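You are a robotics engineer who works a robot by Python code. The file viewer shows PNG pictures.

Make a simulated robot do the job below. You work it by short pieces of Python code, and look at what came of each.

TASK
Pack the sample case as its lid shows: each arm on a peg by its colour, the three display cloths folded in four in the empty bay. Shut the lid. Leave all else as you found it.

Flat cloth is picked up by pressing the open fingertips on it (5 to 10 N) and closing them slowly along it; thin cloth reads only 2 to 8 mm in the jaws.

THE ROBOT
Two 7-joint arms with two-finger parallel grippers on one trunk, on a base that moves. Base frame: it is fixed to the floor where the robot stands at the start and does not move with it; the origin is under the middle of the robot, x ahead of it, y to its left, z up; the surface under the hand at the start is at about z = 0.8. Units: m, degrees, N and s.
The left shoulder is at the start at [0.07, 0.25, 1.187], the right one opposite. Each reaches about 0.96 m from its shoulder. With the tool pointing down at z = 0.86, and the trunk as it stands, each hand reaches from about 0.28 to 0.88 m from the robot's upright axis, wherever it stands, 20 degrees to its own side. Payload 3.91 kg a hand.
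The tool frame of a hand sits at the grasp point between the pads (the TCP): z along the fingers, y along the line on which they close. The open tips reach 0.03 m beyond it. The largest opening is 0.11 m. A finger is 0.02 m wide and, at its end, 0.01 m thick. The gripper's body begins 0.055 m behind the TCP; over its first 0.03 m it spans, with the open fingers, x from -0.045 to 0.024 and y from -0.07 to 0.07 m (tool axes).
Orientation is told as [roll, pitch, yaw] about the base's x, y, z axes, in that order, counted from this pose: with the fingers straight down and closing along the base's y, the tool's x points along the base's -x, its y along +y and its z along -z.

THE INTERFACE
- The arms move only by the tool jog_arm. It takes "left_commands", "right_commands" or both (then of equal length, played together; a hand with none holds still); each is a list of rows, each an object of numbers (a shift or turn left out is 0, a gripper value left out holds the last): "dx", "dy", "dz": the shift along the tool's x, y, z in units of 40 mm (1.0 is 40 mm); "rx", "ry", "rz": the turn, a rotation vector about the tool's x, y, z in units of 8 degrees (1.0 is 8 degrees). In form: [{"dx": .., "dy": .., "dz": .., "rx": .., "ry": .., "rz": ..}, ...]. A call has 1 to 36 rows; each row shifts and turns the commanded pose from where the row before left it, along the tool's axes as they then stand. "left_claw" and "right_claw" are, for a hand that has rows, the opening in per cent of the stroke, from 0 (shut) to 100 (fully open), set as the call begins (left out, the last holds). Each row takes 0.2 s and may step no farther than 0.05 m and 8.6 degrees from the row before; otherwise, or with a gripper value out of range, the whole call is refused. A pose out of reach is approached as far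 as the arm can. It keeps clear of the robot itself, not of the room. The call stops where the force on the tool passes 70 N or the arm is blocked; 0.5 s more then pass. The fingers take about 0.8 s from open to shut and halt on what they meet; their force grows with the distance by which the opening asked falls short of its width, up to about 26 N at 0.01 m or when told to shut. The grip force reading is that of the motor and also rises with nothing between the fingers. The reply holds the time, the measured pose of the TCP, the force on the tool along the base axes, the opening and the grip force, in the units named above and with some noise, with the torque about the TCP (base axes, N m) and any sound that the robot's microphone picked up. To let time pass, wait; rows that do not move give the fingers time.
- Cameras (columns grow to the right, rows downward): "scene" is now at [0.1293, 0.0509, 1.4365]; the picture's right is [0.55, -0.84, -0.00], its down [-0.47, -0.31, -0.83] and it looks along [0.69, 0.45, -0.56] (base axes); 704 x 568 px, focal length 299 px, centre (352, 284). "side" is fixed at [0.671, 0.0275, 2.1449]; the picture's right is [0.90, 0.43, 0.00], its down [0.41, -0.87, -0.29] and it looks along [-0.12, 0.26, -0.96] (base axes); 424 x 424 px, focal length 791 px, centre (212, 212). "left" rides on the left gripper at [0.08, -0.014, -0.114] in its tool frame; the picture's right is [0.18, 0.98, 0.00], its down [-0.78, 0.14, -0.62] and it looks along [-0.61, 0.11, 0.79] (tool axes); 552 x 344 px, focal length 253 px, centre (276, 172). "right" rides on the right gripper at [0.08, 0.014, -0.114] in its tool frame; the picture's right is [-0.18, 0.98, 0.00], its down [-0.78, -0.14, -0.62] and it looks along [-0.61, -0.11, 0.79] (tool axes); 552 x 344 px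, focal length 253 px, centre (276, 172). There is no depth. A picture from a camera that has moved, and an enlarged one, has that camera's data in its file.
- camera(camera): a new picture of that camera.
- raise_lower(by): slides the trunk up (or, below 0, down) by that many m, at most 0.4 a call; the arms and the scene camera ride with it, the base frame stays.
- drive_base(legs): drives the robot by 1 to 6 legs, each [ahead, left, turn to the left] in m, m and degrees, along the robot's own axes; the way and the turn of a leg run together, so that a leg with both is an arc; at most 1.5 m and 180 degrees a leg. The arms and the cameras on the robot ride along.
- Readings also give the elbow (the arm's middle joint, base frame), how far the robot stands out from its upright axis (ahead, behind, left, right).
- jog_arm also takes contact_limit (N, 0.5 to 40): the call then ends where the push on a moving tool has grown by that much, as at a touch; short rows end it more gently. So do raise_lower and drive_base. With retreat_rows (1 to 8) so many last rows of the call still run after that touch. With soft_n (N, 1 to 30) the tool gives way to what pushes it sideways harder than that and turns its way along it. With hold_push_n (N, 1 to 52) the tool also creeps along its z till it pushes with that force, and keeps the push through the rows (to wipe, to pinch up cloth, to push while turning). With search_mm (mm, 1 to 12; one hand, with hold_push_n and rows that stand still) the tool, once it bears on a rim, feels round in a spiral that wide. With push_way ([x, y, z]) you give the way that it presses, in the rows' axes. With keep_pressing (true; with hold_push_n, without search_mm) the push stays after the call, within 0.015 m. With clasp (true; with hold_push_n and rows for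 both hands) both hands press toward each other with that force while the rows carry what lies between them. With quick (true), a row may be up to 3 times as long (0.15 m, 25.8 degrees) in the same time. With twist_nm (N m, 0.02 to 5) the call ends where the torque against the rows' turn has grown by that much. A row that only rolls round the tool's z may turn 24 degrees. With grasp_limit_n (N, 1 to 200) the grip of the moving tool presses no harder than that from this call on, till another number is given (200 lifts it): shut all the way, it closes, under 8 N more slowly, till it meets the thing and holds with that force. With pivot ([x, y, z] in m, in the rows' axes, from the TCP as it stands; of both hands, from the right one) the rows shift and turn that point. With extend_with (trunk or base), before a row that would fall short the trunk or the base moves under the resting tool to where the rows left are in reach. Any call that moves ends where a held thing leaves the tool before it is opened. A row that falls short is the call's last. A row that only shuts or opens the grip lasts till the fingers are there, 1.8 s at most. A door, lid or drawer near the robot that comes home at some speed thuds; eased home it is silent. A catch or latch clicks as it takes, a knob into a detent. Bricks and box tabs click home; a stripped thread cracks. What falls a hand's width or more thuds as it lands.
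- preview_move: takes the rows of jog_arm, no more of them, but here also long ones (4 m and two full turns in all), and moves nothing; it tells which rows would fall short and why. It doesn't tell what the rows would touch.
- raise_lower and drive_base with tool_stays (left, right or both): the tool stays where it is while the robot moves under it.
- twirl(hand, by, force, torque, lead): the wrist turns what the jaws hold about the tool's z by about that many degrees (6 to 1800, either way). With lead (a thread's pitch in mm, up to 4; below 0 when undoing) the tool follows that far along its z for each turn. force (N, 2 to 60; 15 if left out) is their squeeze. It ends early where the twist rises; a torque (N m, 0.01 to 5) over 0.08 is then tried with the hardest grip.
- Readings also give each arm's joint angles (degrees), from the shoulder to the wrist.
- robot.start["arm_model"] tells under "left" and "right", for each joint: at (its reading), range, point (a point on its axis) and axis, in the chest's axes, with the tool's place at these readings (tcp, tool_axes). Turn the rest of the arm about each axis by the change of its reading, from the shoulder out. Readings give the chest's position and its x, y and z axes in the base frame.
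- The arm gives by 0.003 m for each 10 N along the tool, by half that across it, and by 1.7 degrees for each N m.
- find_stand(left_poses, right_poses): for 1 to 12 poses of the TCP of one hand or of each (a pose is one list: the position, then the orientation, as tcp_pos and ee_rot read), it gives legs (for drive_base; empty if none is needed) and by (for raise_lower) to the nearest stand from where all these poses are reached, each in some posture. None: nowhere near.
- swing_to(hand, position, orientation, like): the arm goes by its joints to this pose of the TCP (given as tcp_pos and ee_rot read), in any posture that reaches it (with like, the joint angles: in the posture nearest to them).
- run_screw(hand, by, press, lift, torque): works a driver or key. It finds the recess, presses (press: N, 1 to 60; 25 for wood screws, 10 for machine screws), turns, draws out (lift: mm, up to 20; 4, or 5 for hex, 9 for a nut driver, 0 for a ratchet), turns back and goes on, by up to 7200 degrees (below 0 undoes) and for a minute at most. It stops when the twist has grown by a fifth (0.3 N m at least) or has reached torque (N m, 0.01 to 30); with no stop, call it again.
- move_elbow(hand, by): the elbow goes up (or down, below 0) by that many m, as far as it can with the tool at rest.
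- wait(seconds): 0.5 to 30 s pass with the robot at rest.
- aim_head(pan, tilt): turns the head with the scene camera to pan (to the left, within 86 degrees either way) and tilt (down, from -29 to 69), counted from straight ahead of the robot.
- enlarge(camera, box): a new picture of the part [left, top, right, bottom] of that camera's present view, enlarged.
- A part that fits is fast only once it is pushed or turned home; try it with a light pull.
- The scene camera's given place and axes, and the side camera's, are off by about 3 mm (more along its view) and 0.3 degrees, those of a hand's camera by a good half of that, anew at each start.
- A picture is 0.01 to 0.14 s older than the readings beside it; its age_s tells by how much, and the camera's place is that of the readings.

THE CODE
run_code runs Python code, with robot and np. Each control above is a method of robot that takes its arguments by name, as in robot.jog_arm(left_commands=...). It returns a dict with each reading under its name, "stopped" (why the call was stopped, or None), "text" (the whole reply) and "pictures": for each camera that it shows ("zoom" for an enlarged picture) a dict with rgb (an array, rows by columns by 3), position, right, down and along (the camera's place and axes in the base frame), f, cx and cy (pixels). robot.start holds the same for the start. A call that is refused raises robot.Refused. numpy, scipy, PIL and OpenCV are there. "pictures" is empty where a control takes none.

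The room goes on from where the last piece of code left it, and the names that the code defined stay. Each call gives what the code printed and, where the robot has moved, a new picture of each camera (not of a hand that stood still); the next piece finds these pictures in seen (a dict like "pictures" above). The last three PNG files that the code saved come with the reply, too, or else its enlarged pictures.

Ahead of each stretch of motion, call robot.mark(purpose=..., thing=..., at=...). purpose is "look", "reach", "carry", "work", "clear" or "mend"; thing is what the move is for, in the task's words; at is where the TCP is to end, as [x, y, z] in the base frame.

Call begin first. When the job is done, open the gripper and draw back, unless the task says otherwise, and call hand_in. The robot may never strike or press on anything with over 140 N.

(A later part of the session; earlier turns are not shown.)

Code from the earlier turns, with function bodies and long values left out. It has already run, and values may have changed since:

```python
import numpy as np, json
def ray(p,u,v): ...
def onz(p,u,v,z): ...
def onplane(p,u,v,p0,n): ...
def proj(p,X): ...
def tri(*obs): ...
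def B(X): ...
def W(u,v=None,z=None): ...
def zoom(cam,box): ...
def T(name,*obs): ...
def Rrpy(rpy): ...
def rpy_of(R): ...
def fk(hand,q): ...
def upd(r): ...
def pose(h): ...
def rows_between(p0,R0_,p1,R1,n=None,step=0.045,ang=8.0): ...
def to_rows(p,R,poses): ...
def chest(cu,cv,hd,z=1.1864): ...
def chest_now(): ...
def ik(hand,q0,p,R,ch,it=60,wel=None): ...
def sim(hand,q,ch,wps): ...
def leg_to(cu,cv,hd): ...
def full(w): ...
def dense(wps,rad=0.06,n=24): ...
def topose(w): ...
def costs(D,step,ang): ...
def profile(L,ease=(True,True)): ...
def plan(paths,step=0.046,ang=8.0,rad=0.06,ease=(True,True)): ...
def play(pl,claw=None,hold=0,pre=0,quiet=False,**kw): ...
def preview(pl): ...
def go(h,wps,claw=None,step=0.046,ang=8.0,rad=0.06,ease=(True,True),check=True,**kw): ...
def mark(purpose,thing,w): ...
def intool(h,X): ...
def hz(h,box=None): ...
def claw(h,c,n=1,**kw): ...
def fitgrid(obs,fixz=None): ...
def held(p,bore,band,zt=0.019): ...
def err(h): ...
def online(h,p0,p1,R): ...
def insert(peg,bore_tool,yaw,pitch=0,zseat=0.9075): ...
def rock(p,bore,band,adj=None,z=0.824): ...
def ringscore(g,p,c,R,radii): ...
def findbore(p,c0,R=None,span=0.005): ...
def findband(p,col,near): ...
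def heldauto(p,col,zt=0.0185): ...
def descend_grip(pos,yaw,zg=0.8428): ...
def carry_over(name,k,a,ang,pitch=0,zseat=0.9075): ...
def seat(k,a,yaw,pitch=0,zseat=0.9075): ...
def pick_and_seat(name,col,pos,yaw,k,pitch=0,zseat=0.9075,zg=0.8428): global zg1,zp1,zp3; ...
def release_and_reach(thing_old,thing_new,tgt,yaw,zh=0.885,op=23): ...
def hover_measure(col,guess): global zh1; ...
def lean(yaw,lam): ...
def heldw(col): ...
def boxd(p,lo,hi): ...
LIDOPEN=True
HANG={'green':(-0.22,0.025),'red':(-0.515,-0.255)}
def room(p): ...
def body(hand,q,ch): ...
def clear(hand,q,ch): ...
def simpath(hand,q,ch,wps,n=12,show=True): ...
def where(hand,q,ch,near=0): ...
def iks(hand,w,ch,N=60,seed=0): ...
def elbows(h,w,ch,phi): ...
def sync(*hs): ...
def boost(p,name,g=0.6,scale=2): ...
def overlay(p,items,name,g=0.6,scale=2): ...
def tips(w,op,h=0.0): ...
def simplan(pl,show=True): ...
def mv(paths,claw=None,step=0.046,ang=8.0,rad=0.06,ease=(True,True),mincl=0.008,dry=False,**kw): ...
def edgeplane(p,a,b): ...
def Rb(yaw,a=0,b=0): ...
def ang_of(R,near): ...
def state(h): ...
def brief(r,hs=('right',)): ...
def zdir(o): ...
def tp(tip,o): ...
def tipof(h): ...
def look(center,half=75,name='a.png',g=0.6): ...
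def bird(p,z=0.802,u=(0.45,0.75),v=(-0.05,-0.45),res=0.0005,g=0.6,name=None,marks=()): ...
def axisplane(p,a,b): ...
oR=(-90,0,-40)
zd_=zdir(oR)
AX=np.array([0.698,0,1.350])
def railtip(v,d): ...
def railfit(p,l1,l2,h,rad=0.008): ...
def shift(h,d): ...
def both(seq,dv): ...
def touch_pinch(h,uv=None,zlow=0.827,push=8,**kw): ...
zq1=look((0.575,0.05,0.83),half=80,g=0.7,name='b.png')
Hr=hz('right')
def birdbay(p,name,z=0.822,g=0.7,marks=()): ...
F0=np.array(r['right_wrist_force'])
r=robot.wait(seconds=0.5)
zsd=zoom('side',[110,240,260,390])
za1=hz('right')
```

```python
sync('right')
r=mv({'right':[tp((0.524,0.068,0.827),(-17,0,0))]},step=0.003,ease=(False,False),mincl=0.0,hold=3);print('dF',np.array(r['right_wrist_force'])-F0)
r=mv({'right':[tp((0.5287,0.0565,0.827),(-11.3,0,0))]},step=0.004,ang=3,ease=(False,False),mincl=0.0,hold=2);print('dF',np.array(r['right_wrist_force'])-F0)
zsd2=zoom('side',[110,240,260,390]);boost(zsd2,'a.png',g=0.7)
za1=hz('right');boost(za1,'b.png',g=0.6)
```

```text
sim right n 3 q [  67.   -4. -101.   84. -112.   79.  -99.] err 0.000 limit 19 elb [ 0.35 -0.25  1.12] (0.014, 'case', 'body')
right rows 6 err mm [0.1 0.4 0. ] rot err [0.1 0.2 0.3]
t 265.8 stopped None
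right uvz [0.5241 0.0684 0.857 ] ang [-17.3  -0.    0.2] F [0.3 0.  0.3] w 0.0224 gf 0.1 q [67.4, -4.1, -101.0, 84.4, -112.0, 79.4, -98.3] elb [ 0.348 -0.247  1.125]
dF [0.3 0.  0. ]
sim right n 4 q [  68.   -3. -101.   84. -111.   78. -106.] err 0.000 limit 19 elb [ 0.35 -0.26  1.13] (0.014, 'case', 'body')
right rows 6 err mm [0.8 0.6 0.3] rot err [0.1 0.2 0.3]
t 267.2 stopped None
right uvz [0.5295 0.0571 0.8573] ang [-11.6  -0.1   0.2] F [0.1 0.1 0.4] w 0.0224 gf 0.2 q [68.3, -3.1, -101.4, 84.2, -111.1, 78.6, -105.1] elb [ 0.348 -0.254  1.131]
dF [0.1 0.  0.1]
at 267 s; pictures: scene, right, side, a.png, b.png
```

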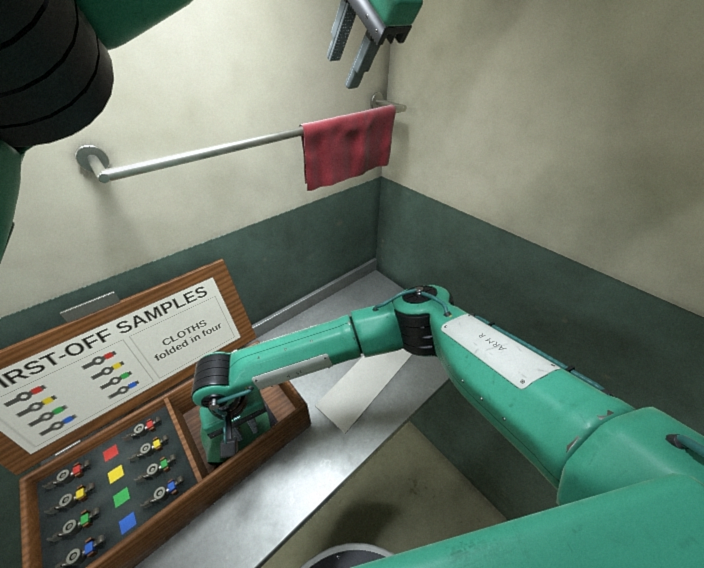

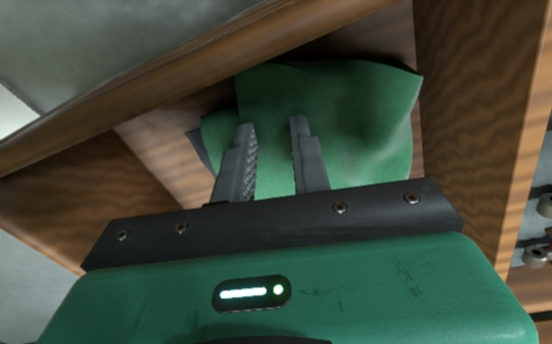

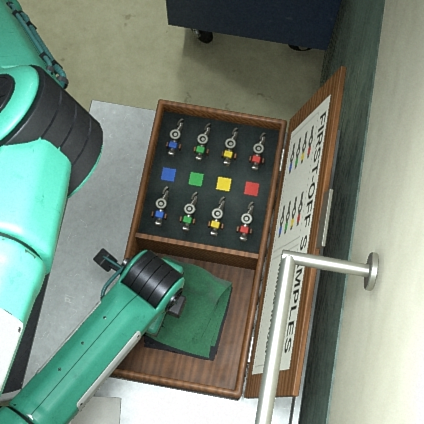

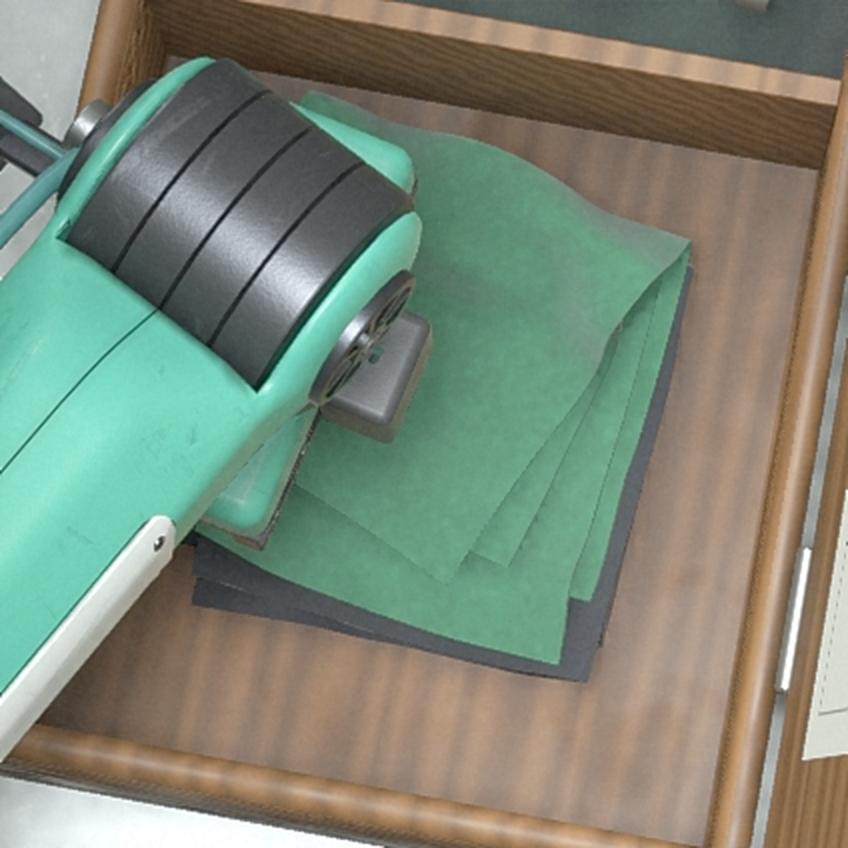

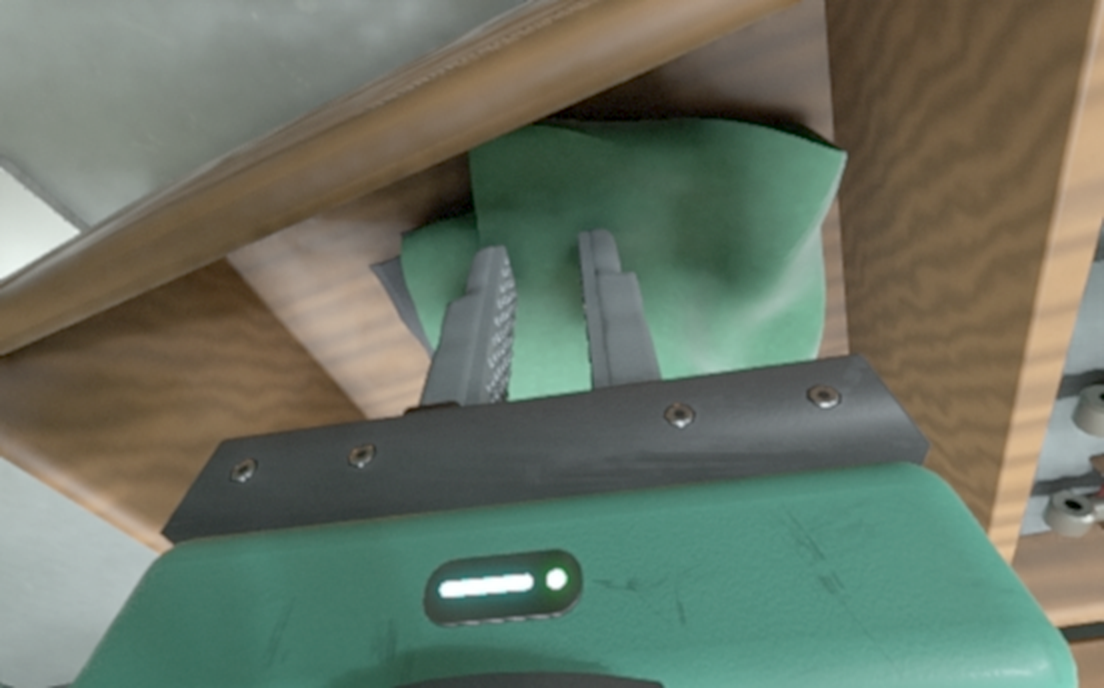

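```python
sync('right')
r=mv({'right':[tp((0.523,0.070,0.8265),(-17,0,0))]},step=0.008,ang=4,mincl=0.0,hold=3,quiet=True);F0=np.array(r['right_wrist_force'])
for z in (0.823,0.8205,0.8185,0.817,0.8155):
    r=play({'right':np.array([tp((0.523,0.070,z),(-17,0,0))])},hold=3,quiet=True);dF=np.array(r['right_wrist_force'])-F0;print(z,tipof('right'),dF)
    if dF[2]>0.35: break
zsd2=zoom('side',[110,240,260,390]);boost(zsd2,'a.png',g=0.7)
za1=hz('right');boost(za1,'b.png',g=0.6)
```

```text
sim right n 2 q [  67.   -4. -101.   84. -112.   79.  -99.] err 0.000 limit 19 elb [ 0.35 -0.25  1.12] (0.014, 'case', 'body')
0.823 [0.5223 0.0699 0.8231] [ 0.1  0.1 -0.1]
0.8205 [0.5226 0.0703 0.8206] [-0.1 -0.2  0.2]
0.8185 [0.5224 0.0696 0.8185] [-0.1  0.   0.5]
at 271 s; pictures: scene, right, side, a.png, b.png
```

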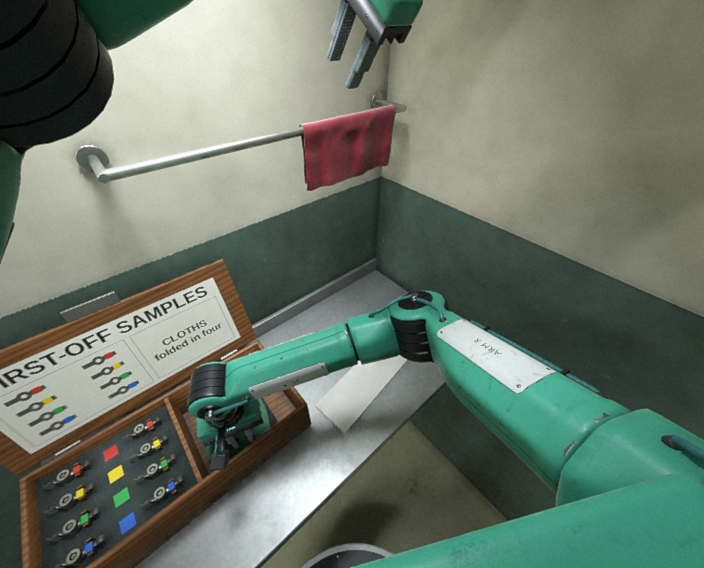

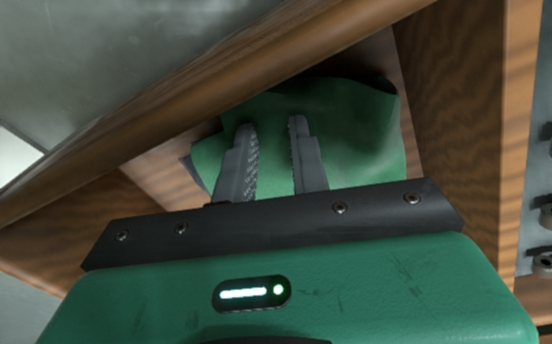

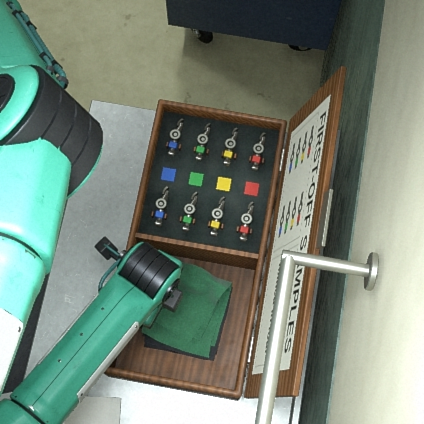

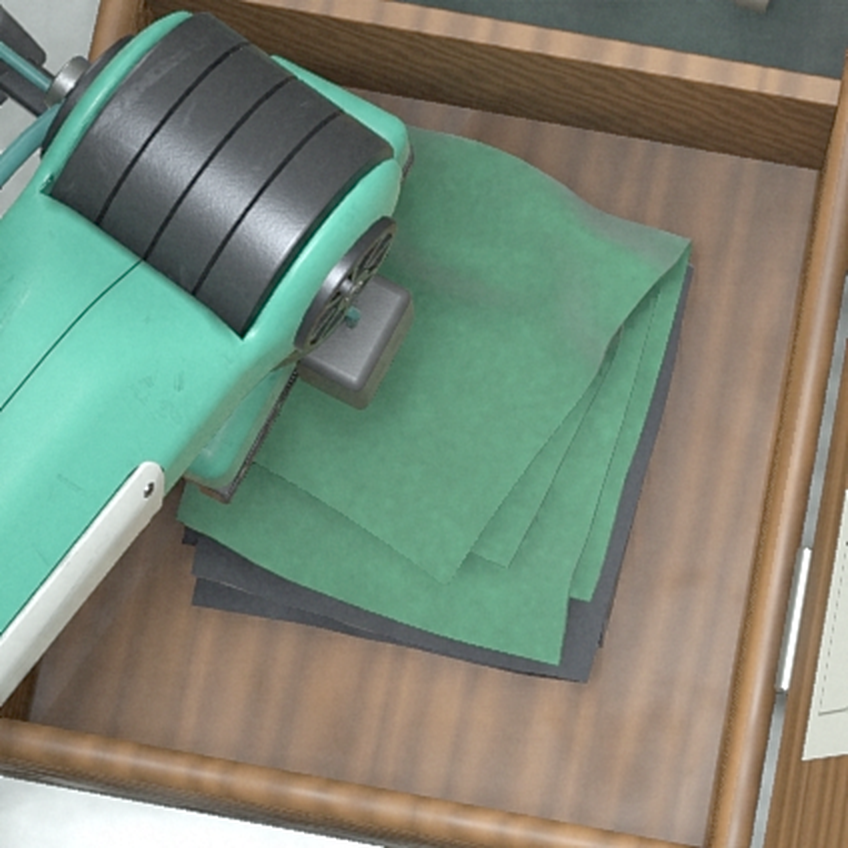

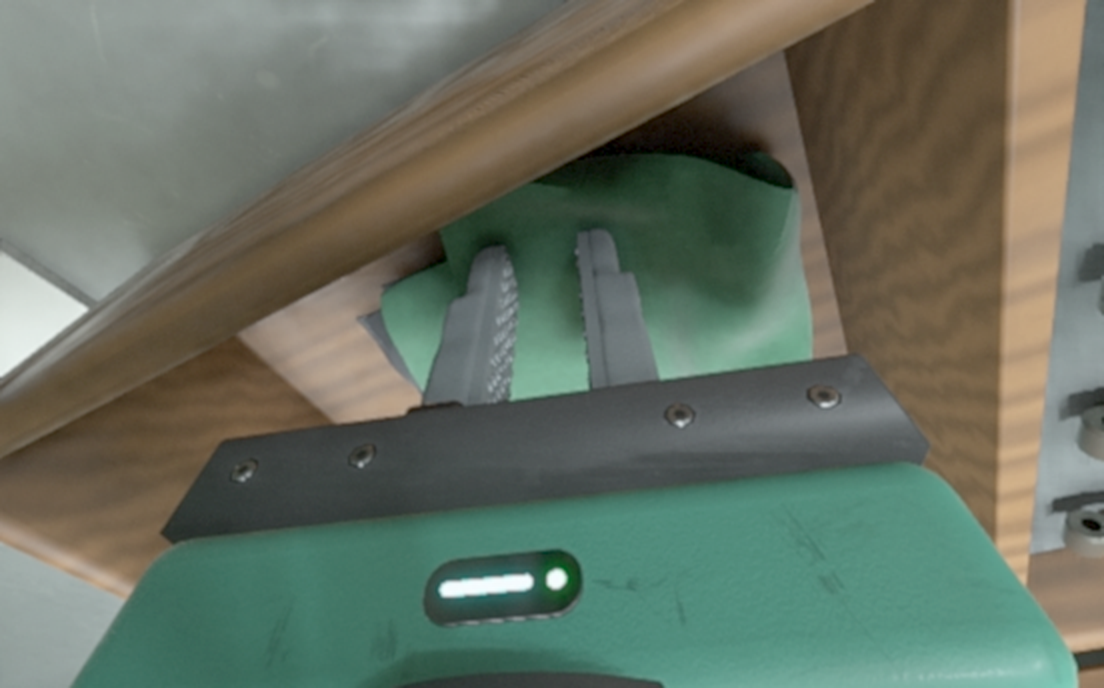

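```python
r=mv({'right':[tp((0.5277,0.0585,0.8187),(-11.3,0,0))]},step=0.004,ang=3,ease=(False,False),mincl=0.0,hold=2);print('dF',np.array(r['right_wrist_force'])-F0)
zsd2=zoom('side',[110,240,260,390]);boost(zsd2,'a.png',g=0.7)
za1=hz('right');boost(za1,'b.png',g=0.6)
```

```text
sim right n 4 q [  68.   -4. -102.   83. -111.   78. -106.] err 0.000 limit 19 elb [ 0.35 -0.25  1.13] (0.006, 'case', 'body')
right rows 6 err mm [-0.2 -0.3 -0.1] rot err [0.2 0.1 0.2]
t 272.4 stopped None
right uvz [0.5275 0.0582 0.8486] ang [-11.5  -0.2   0.1] F [-0.1  0.1  0.3] w 0.0217 gf 0.1 q [67.7, -3.4, -102.2, 83.7, -111.6, 77.8, -105.1] elb [ 0.346 -0.252  1.127]
dF [-0.3  0.2  0.1]
at 272 s; pictures: scene, right, side, a.png, b.png
```

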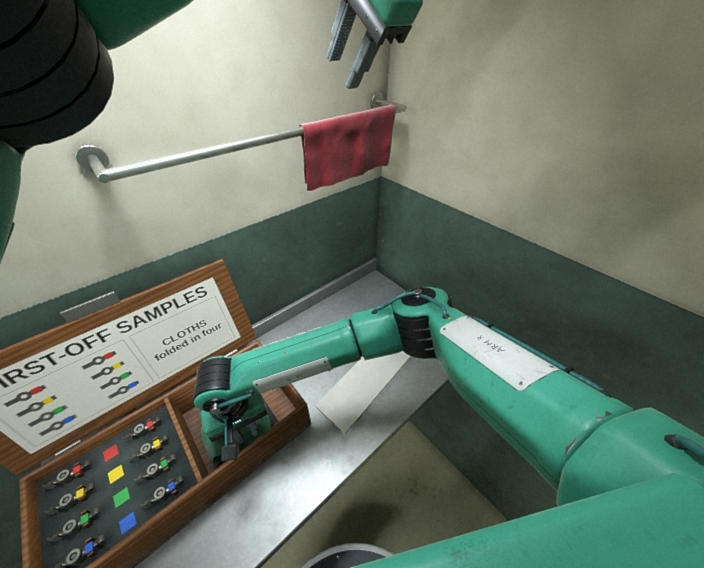

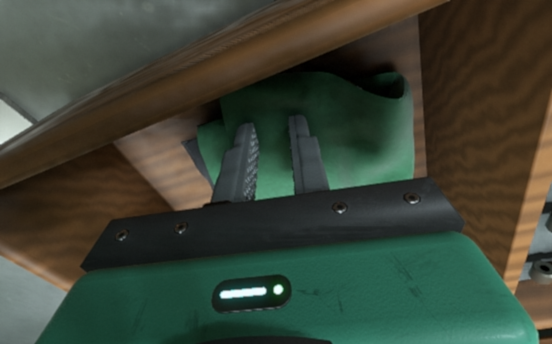

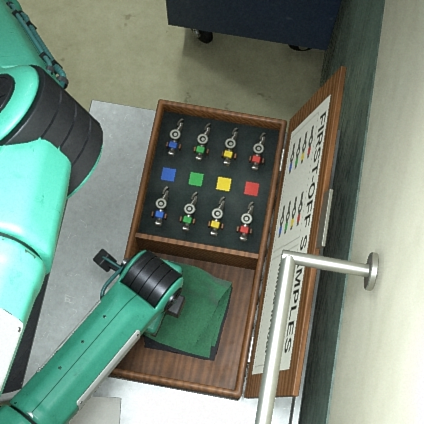

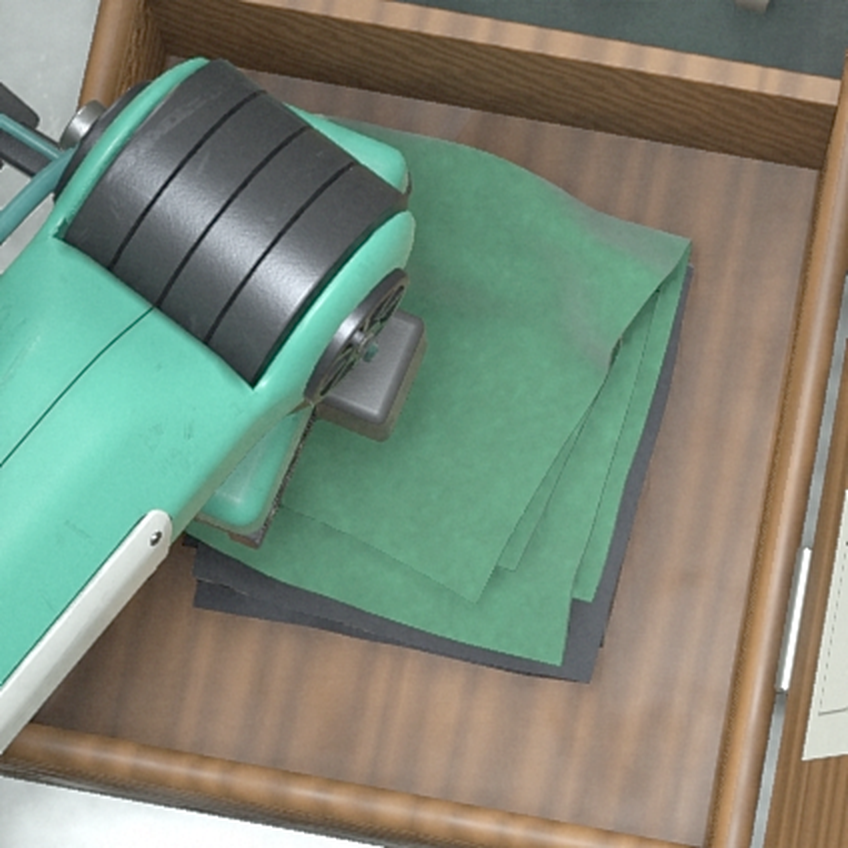

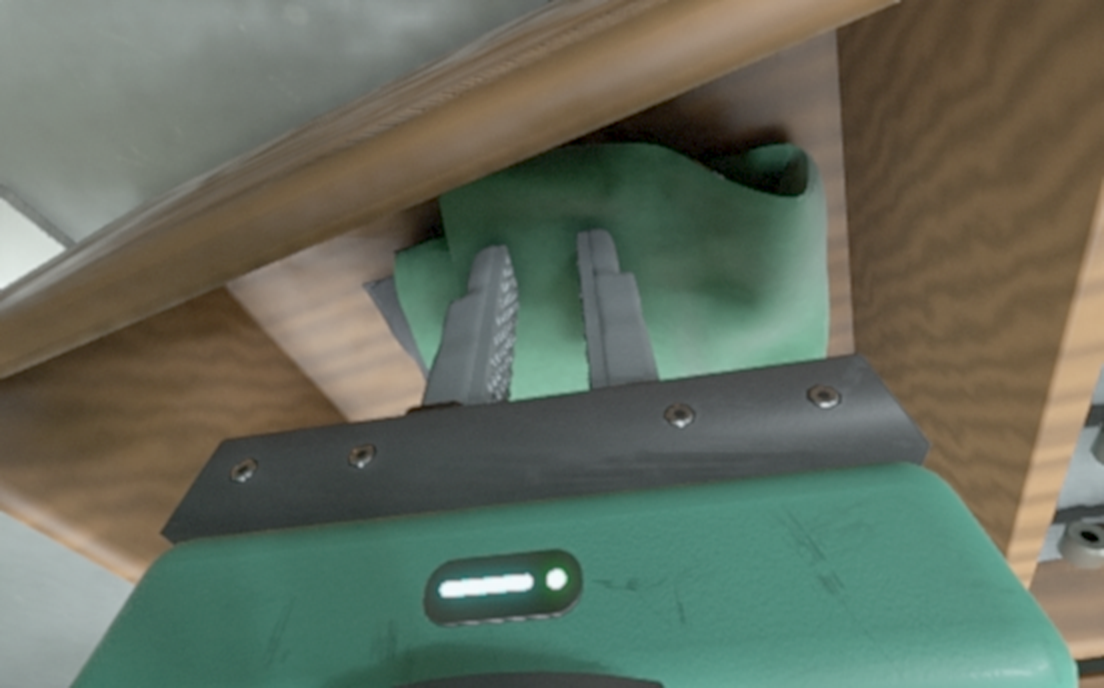

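```python
r=mv({'right':[tp((0.5335,0.047,0.818),(-5.6,0,0)),tp((0.540,0.037,0.818),(-0.5,0,0))]},step=0.004,ang=3,rad=0.005,ease=(False,False),mincl=0.0,hold=2);print('dF',np.array(r['right_wrist_force'])-F0)
zsd2=zoom('side',[110,240,260,390]);boost(zsd2,'a.png',g=0.7)
za1=hz('right');boost(za1,'b.png',g=0.6)
```

```text
sim right n 7 q [  69.   -2. -103.   82. -110.   76. -119.] err 0.000 limit 20 elb [ 0.35 -0.26  1.13] (0.005, 'case', 'body')
right rows 9 err mm [-0.8 -0.6 -0.1] rot err [ 0.1  0.1 -0. ]
t 274.3 stopped None
right uvz [0.5392 0.0364 0.8479] ang [-0.5 -0.1  0.1] F [0.1 0.2 0.7] w 0.0217 gf 0.0 q [69.3, -1.9, -103.0, 82.6, -109.8, 76.1, -118.5] elb [ 0.345 -0.264  1.136]
dF [-0.2  0.3  0.5]
at 274 s; pictures: scene, right, side, a.png, b.png
```

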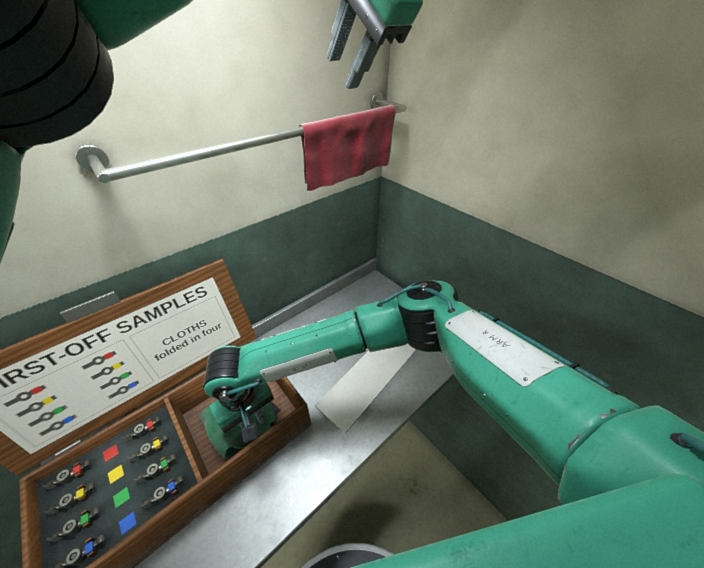

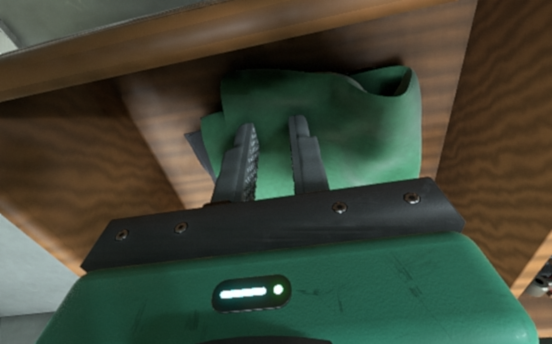

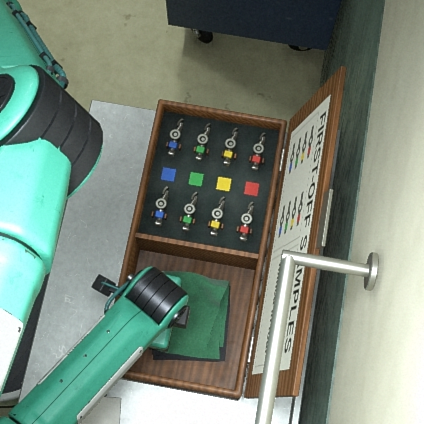

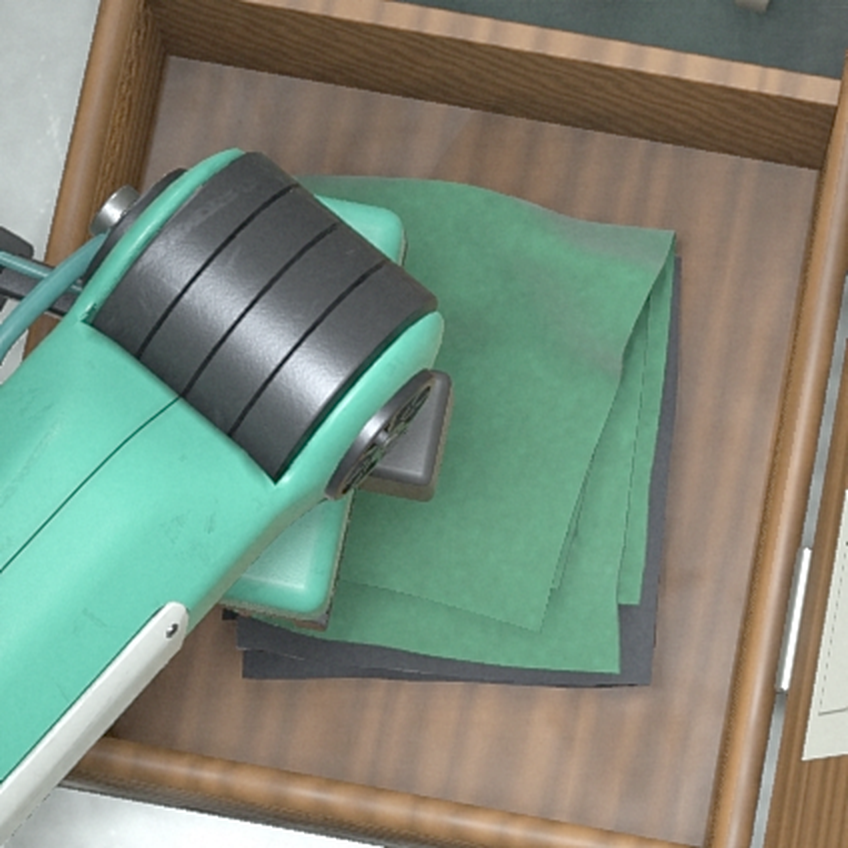

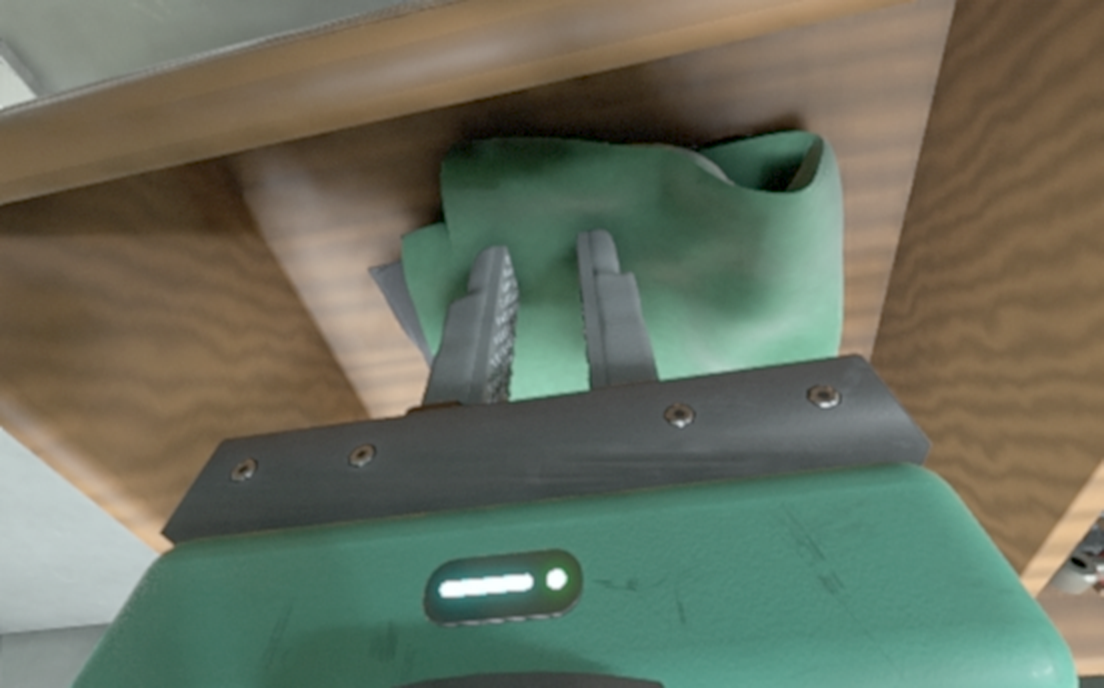

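```python
z=zoom('side',[110,240,260,390]); boost(z,'a.png',g=0.7,scale=2)
look((0.575,0.05,0.82),half=60,name='b.png')
p=robot.camera(camera='scene')['pictures']['scene']; boost(p,'c.png',g=0.8,scale=1)
print(AX, zd_, oR, HANG, LIDOPEN)
```

```text
[0.698 0.    1.35 ] [ 0.6428 -0.     -0.766 ] (-90, 0, -40) {'red': (-0.515, -0.255)} True
at 274 s; pictures: a.png, b.png, c.png
```

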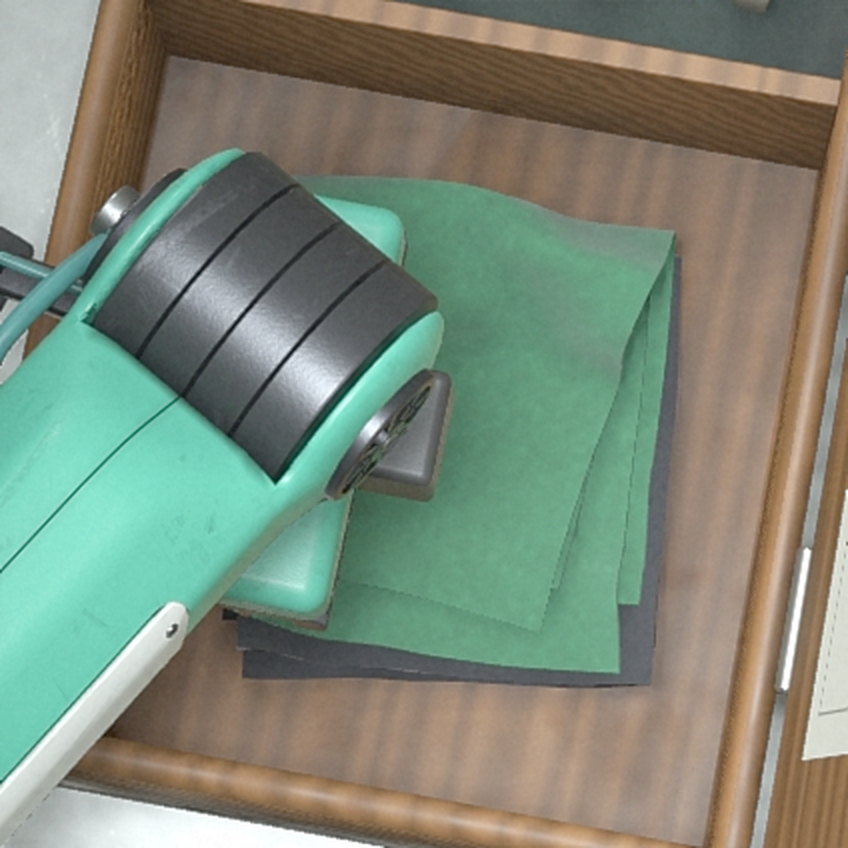

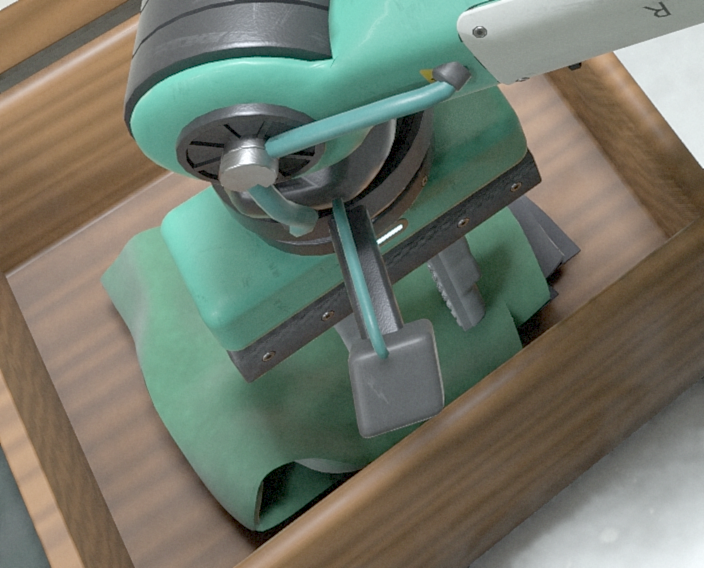

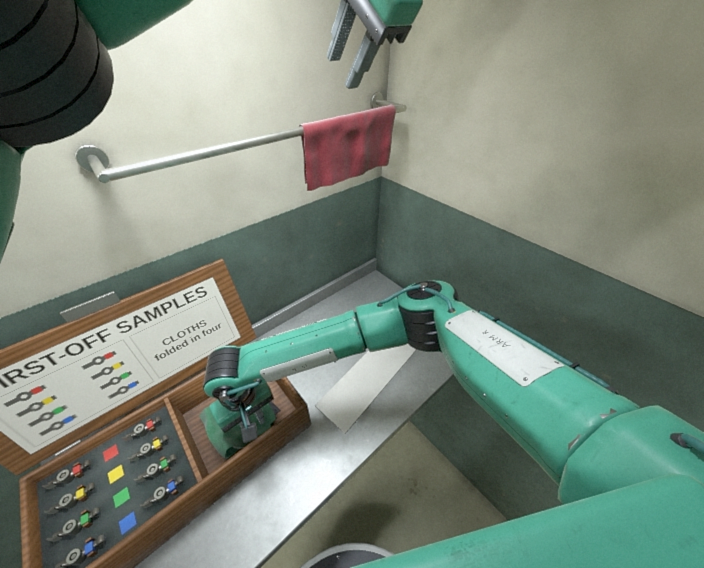

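```python
p=hz('right'); boost(p,'a.png',g=0.7,scale=2)
birdbay(p,'b.png',z=0.818)
print(tipof('right'))
```

```text
[0.5391 0.0363 0.8179]
at 274 s; pictures: a.png, b.png
```

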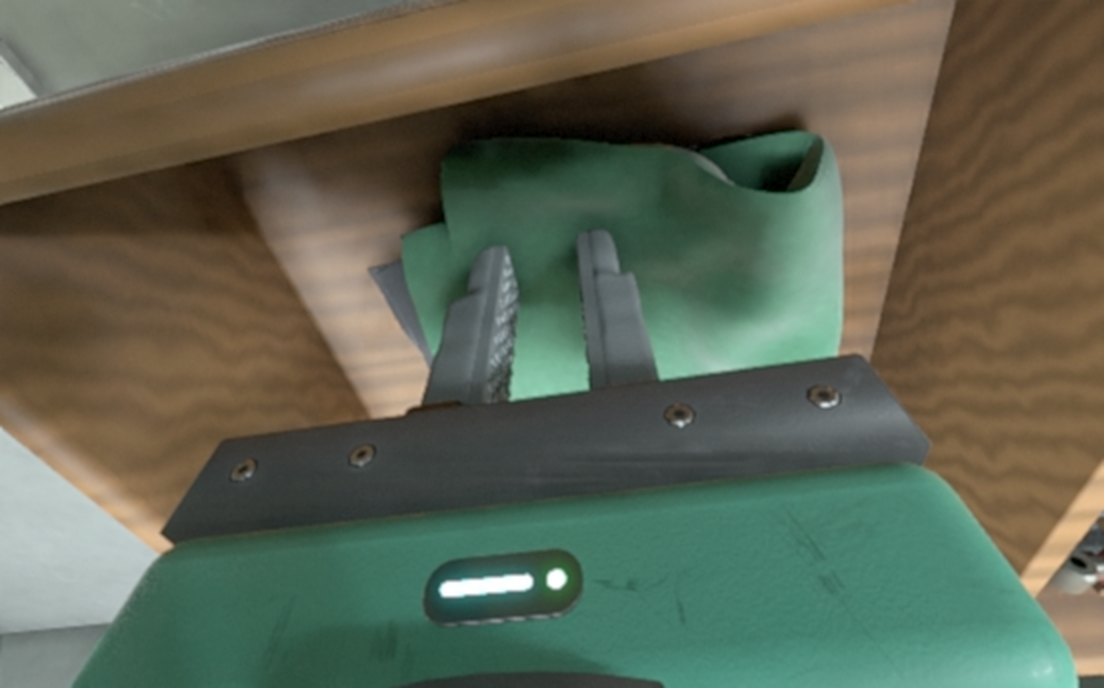

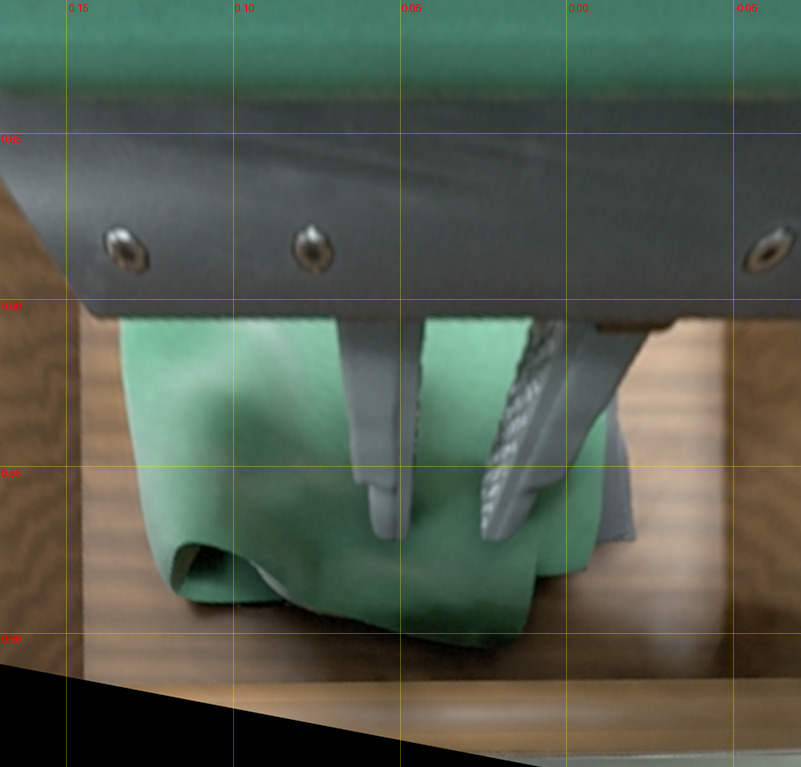

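```python
z=zoom('side',[110,240,260,390])
for nm,(x,y) in dict(C=(675,232),L1=(540,631),L2=(555,590),L3=(620,673),L4=(640,605)).items():
    print(nm, onz(z,x/2,y/2,0.82))
sync('right'); print(state('right'))
o=(-7,0,8)
pl=mv({'right':[tp((0.539,0.036,0.833),(-1,0,1)),tp((0.503,0.037,0.836),o),tp((0.501,0.037,0.822),o),tp((0.501,0.037,0.810),o)]},step=0.012,rad=0.01,dry=True)
```

```text
C [0.5811 0.2865 0.82  ]
L1 [0.5957 0.1615 0.82  ]
L2 [0.5945 0.1742 0.82  ]
L3 [0.6221 0.1605 0.82  ]
L4 [0.619  0.1809 0.82  ]
[ 0.5392  0.0364  0.8479 -0.4999 -0.0991  0.1009]
sim right n 8 q [  67.   -2. -102.   82. -105.   80. -114.] err 0.000 limit 21 elb [ 0.34 -0.27  1.12] (-0.008, 'case', 'motor')
at 274 s; pictures: scene, side, 446_zoom.png
```

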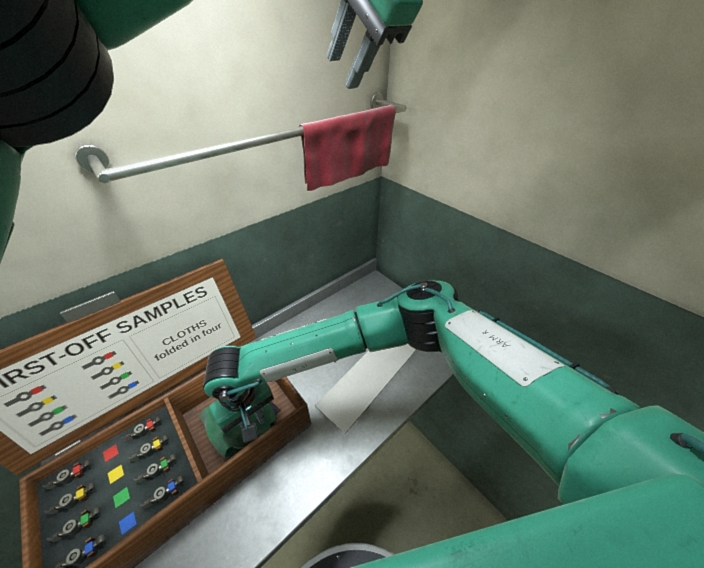

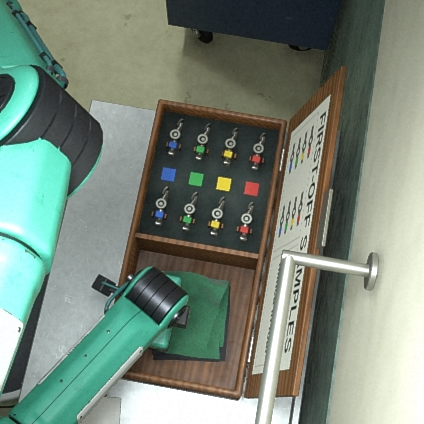

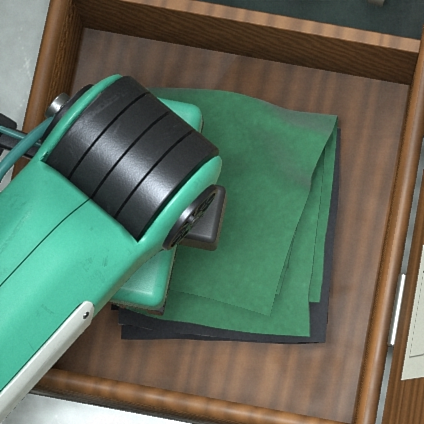

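```python
mark('mend','green display cloth',(0.505,0.037,0.84))
o=(-7,0,8)
r=go('right',[tp((0.539,0.036,0.832),(-1,0,1)),tp((0.503,0.037,0.835),o),tp((0.501,0.037,0.823),o)],step=0.012,rad=0.01)
p=hz('right'); boost(p,'a.png',g=0.7,scale=2)
birdbay(p,'b.png',z=0.815,marks=[(0.501,0.037)])
print(tipof('right'))
```

```text
right rows 7 err mm [ 0.1  0.5 -0.6] rot err [-0.2 -0.3  0. ]
t 276.0 stopped None
right uvz [0.5053 0.0375 0.8521] ang [-7.   0.1  7.6] F [0.6 0.  0.1] w 0.0217 gf 0.1 q [68.4, -0.9, -102.0, 84.8, -104.3, 80.9, -112.3] elb [ 0.341 -0.268  1.131]
[0.5013 0.0376 0.8224]
at 276 s; pictures: scene, right, side, a.png, b.png
```

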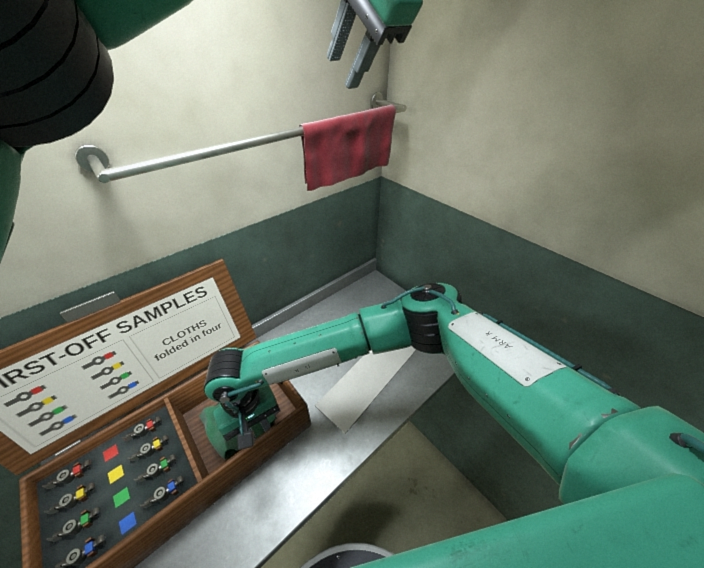

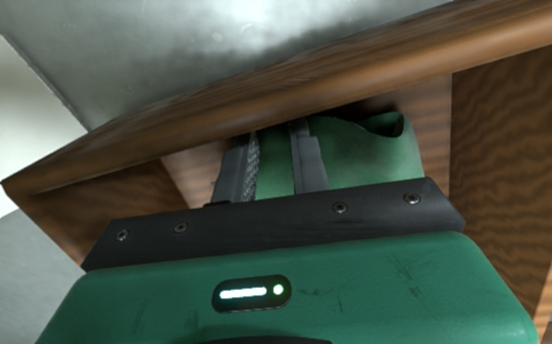

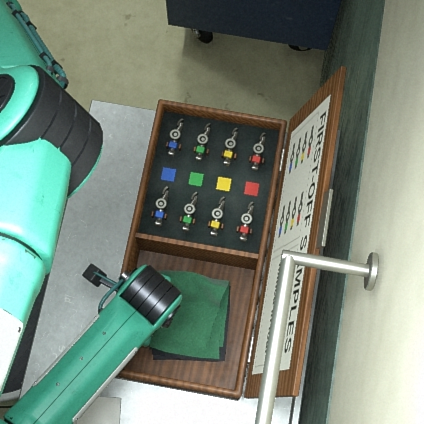

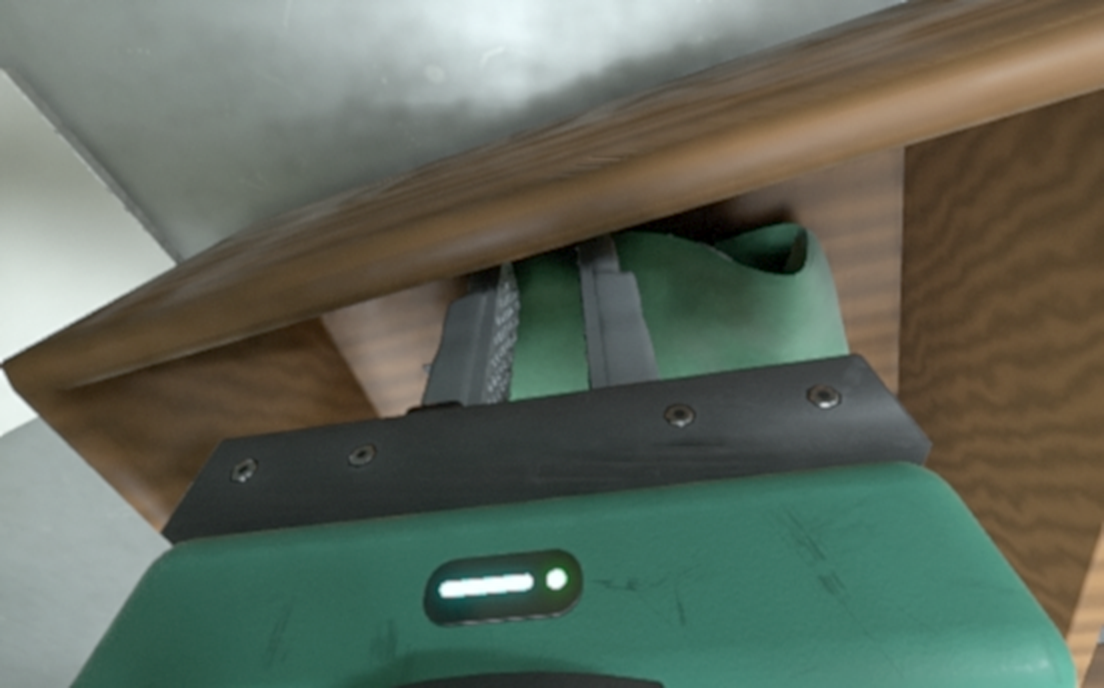

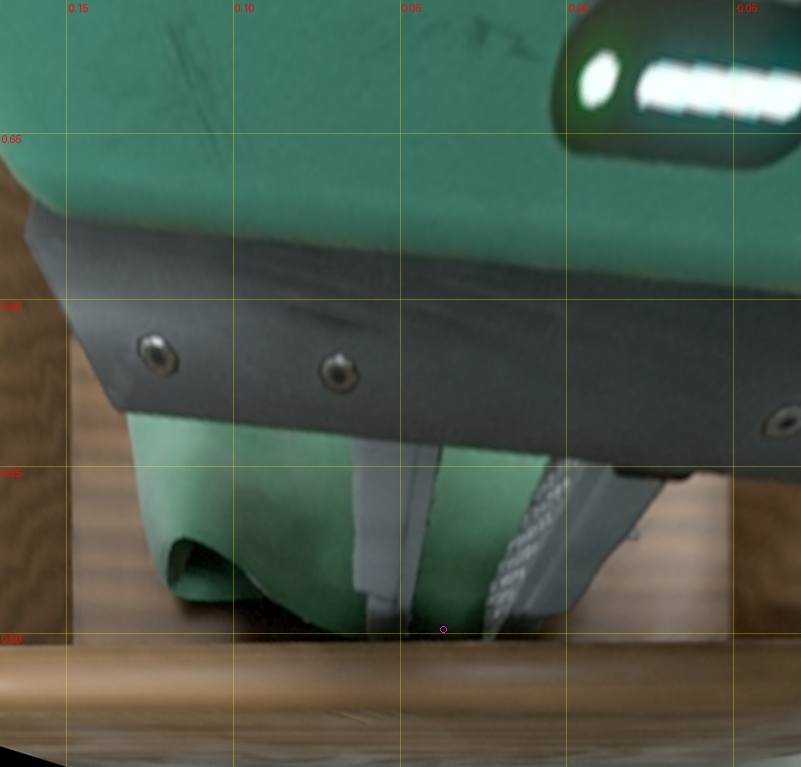

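```python
h='right'
r=go(h,[tp((0.501,0.037,0.803),o)],step=0.003,rad=0.002,contact_limit=2.5,check=False,ease=(False,False),quiet=True);print('touch',tipof(h),r['stopped'])
if r['stopped'] and tipof(h)[2]<0.815:
    r=robot.jog_arm(right_commands=[{'dx':0.}]*2,hold_push_n=5);upd(r)
    r=robot.jog_arm(right_commands=[{'dx':0.}]*4,right_claw=0,hold_push_n=5);brief(r,(h,));sync(h)
p=hz('right'); boost(p,'a.png',g=0.7,scale=2)
z=zoom('side',[110,240,260,390]); boost(z,'b.png',g=0.7,scale=2)
print(tipof(h))
```

```text
touch [0.501  0.0381 0.8173] stopped in row 4 (right hand): the force on the tool changed by as much as was asked; the commanded pose now lies on the row's line, as far along as the tool got
[0.501  0.0381 0.8173]
at 277 s; pictures: scene, right, side, a.png, b.png
```

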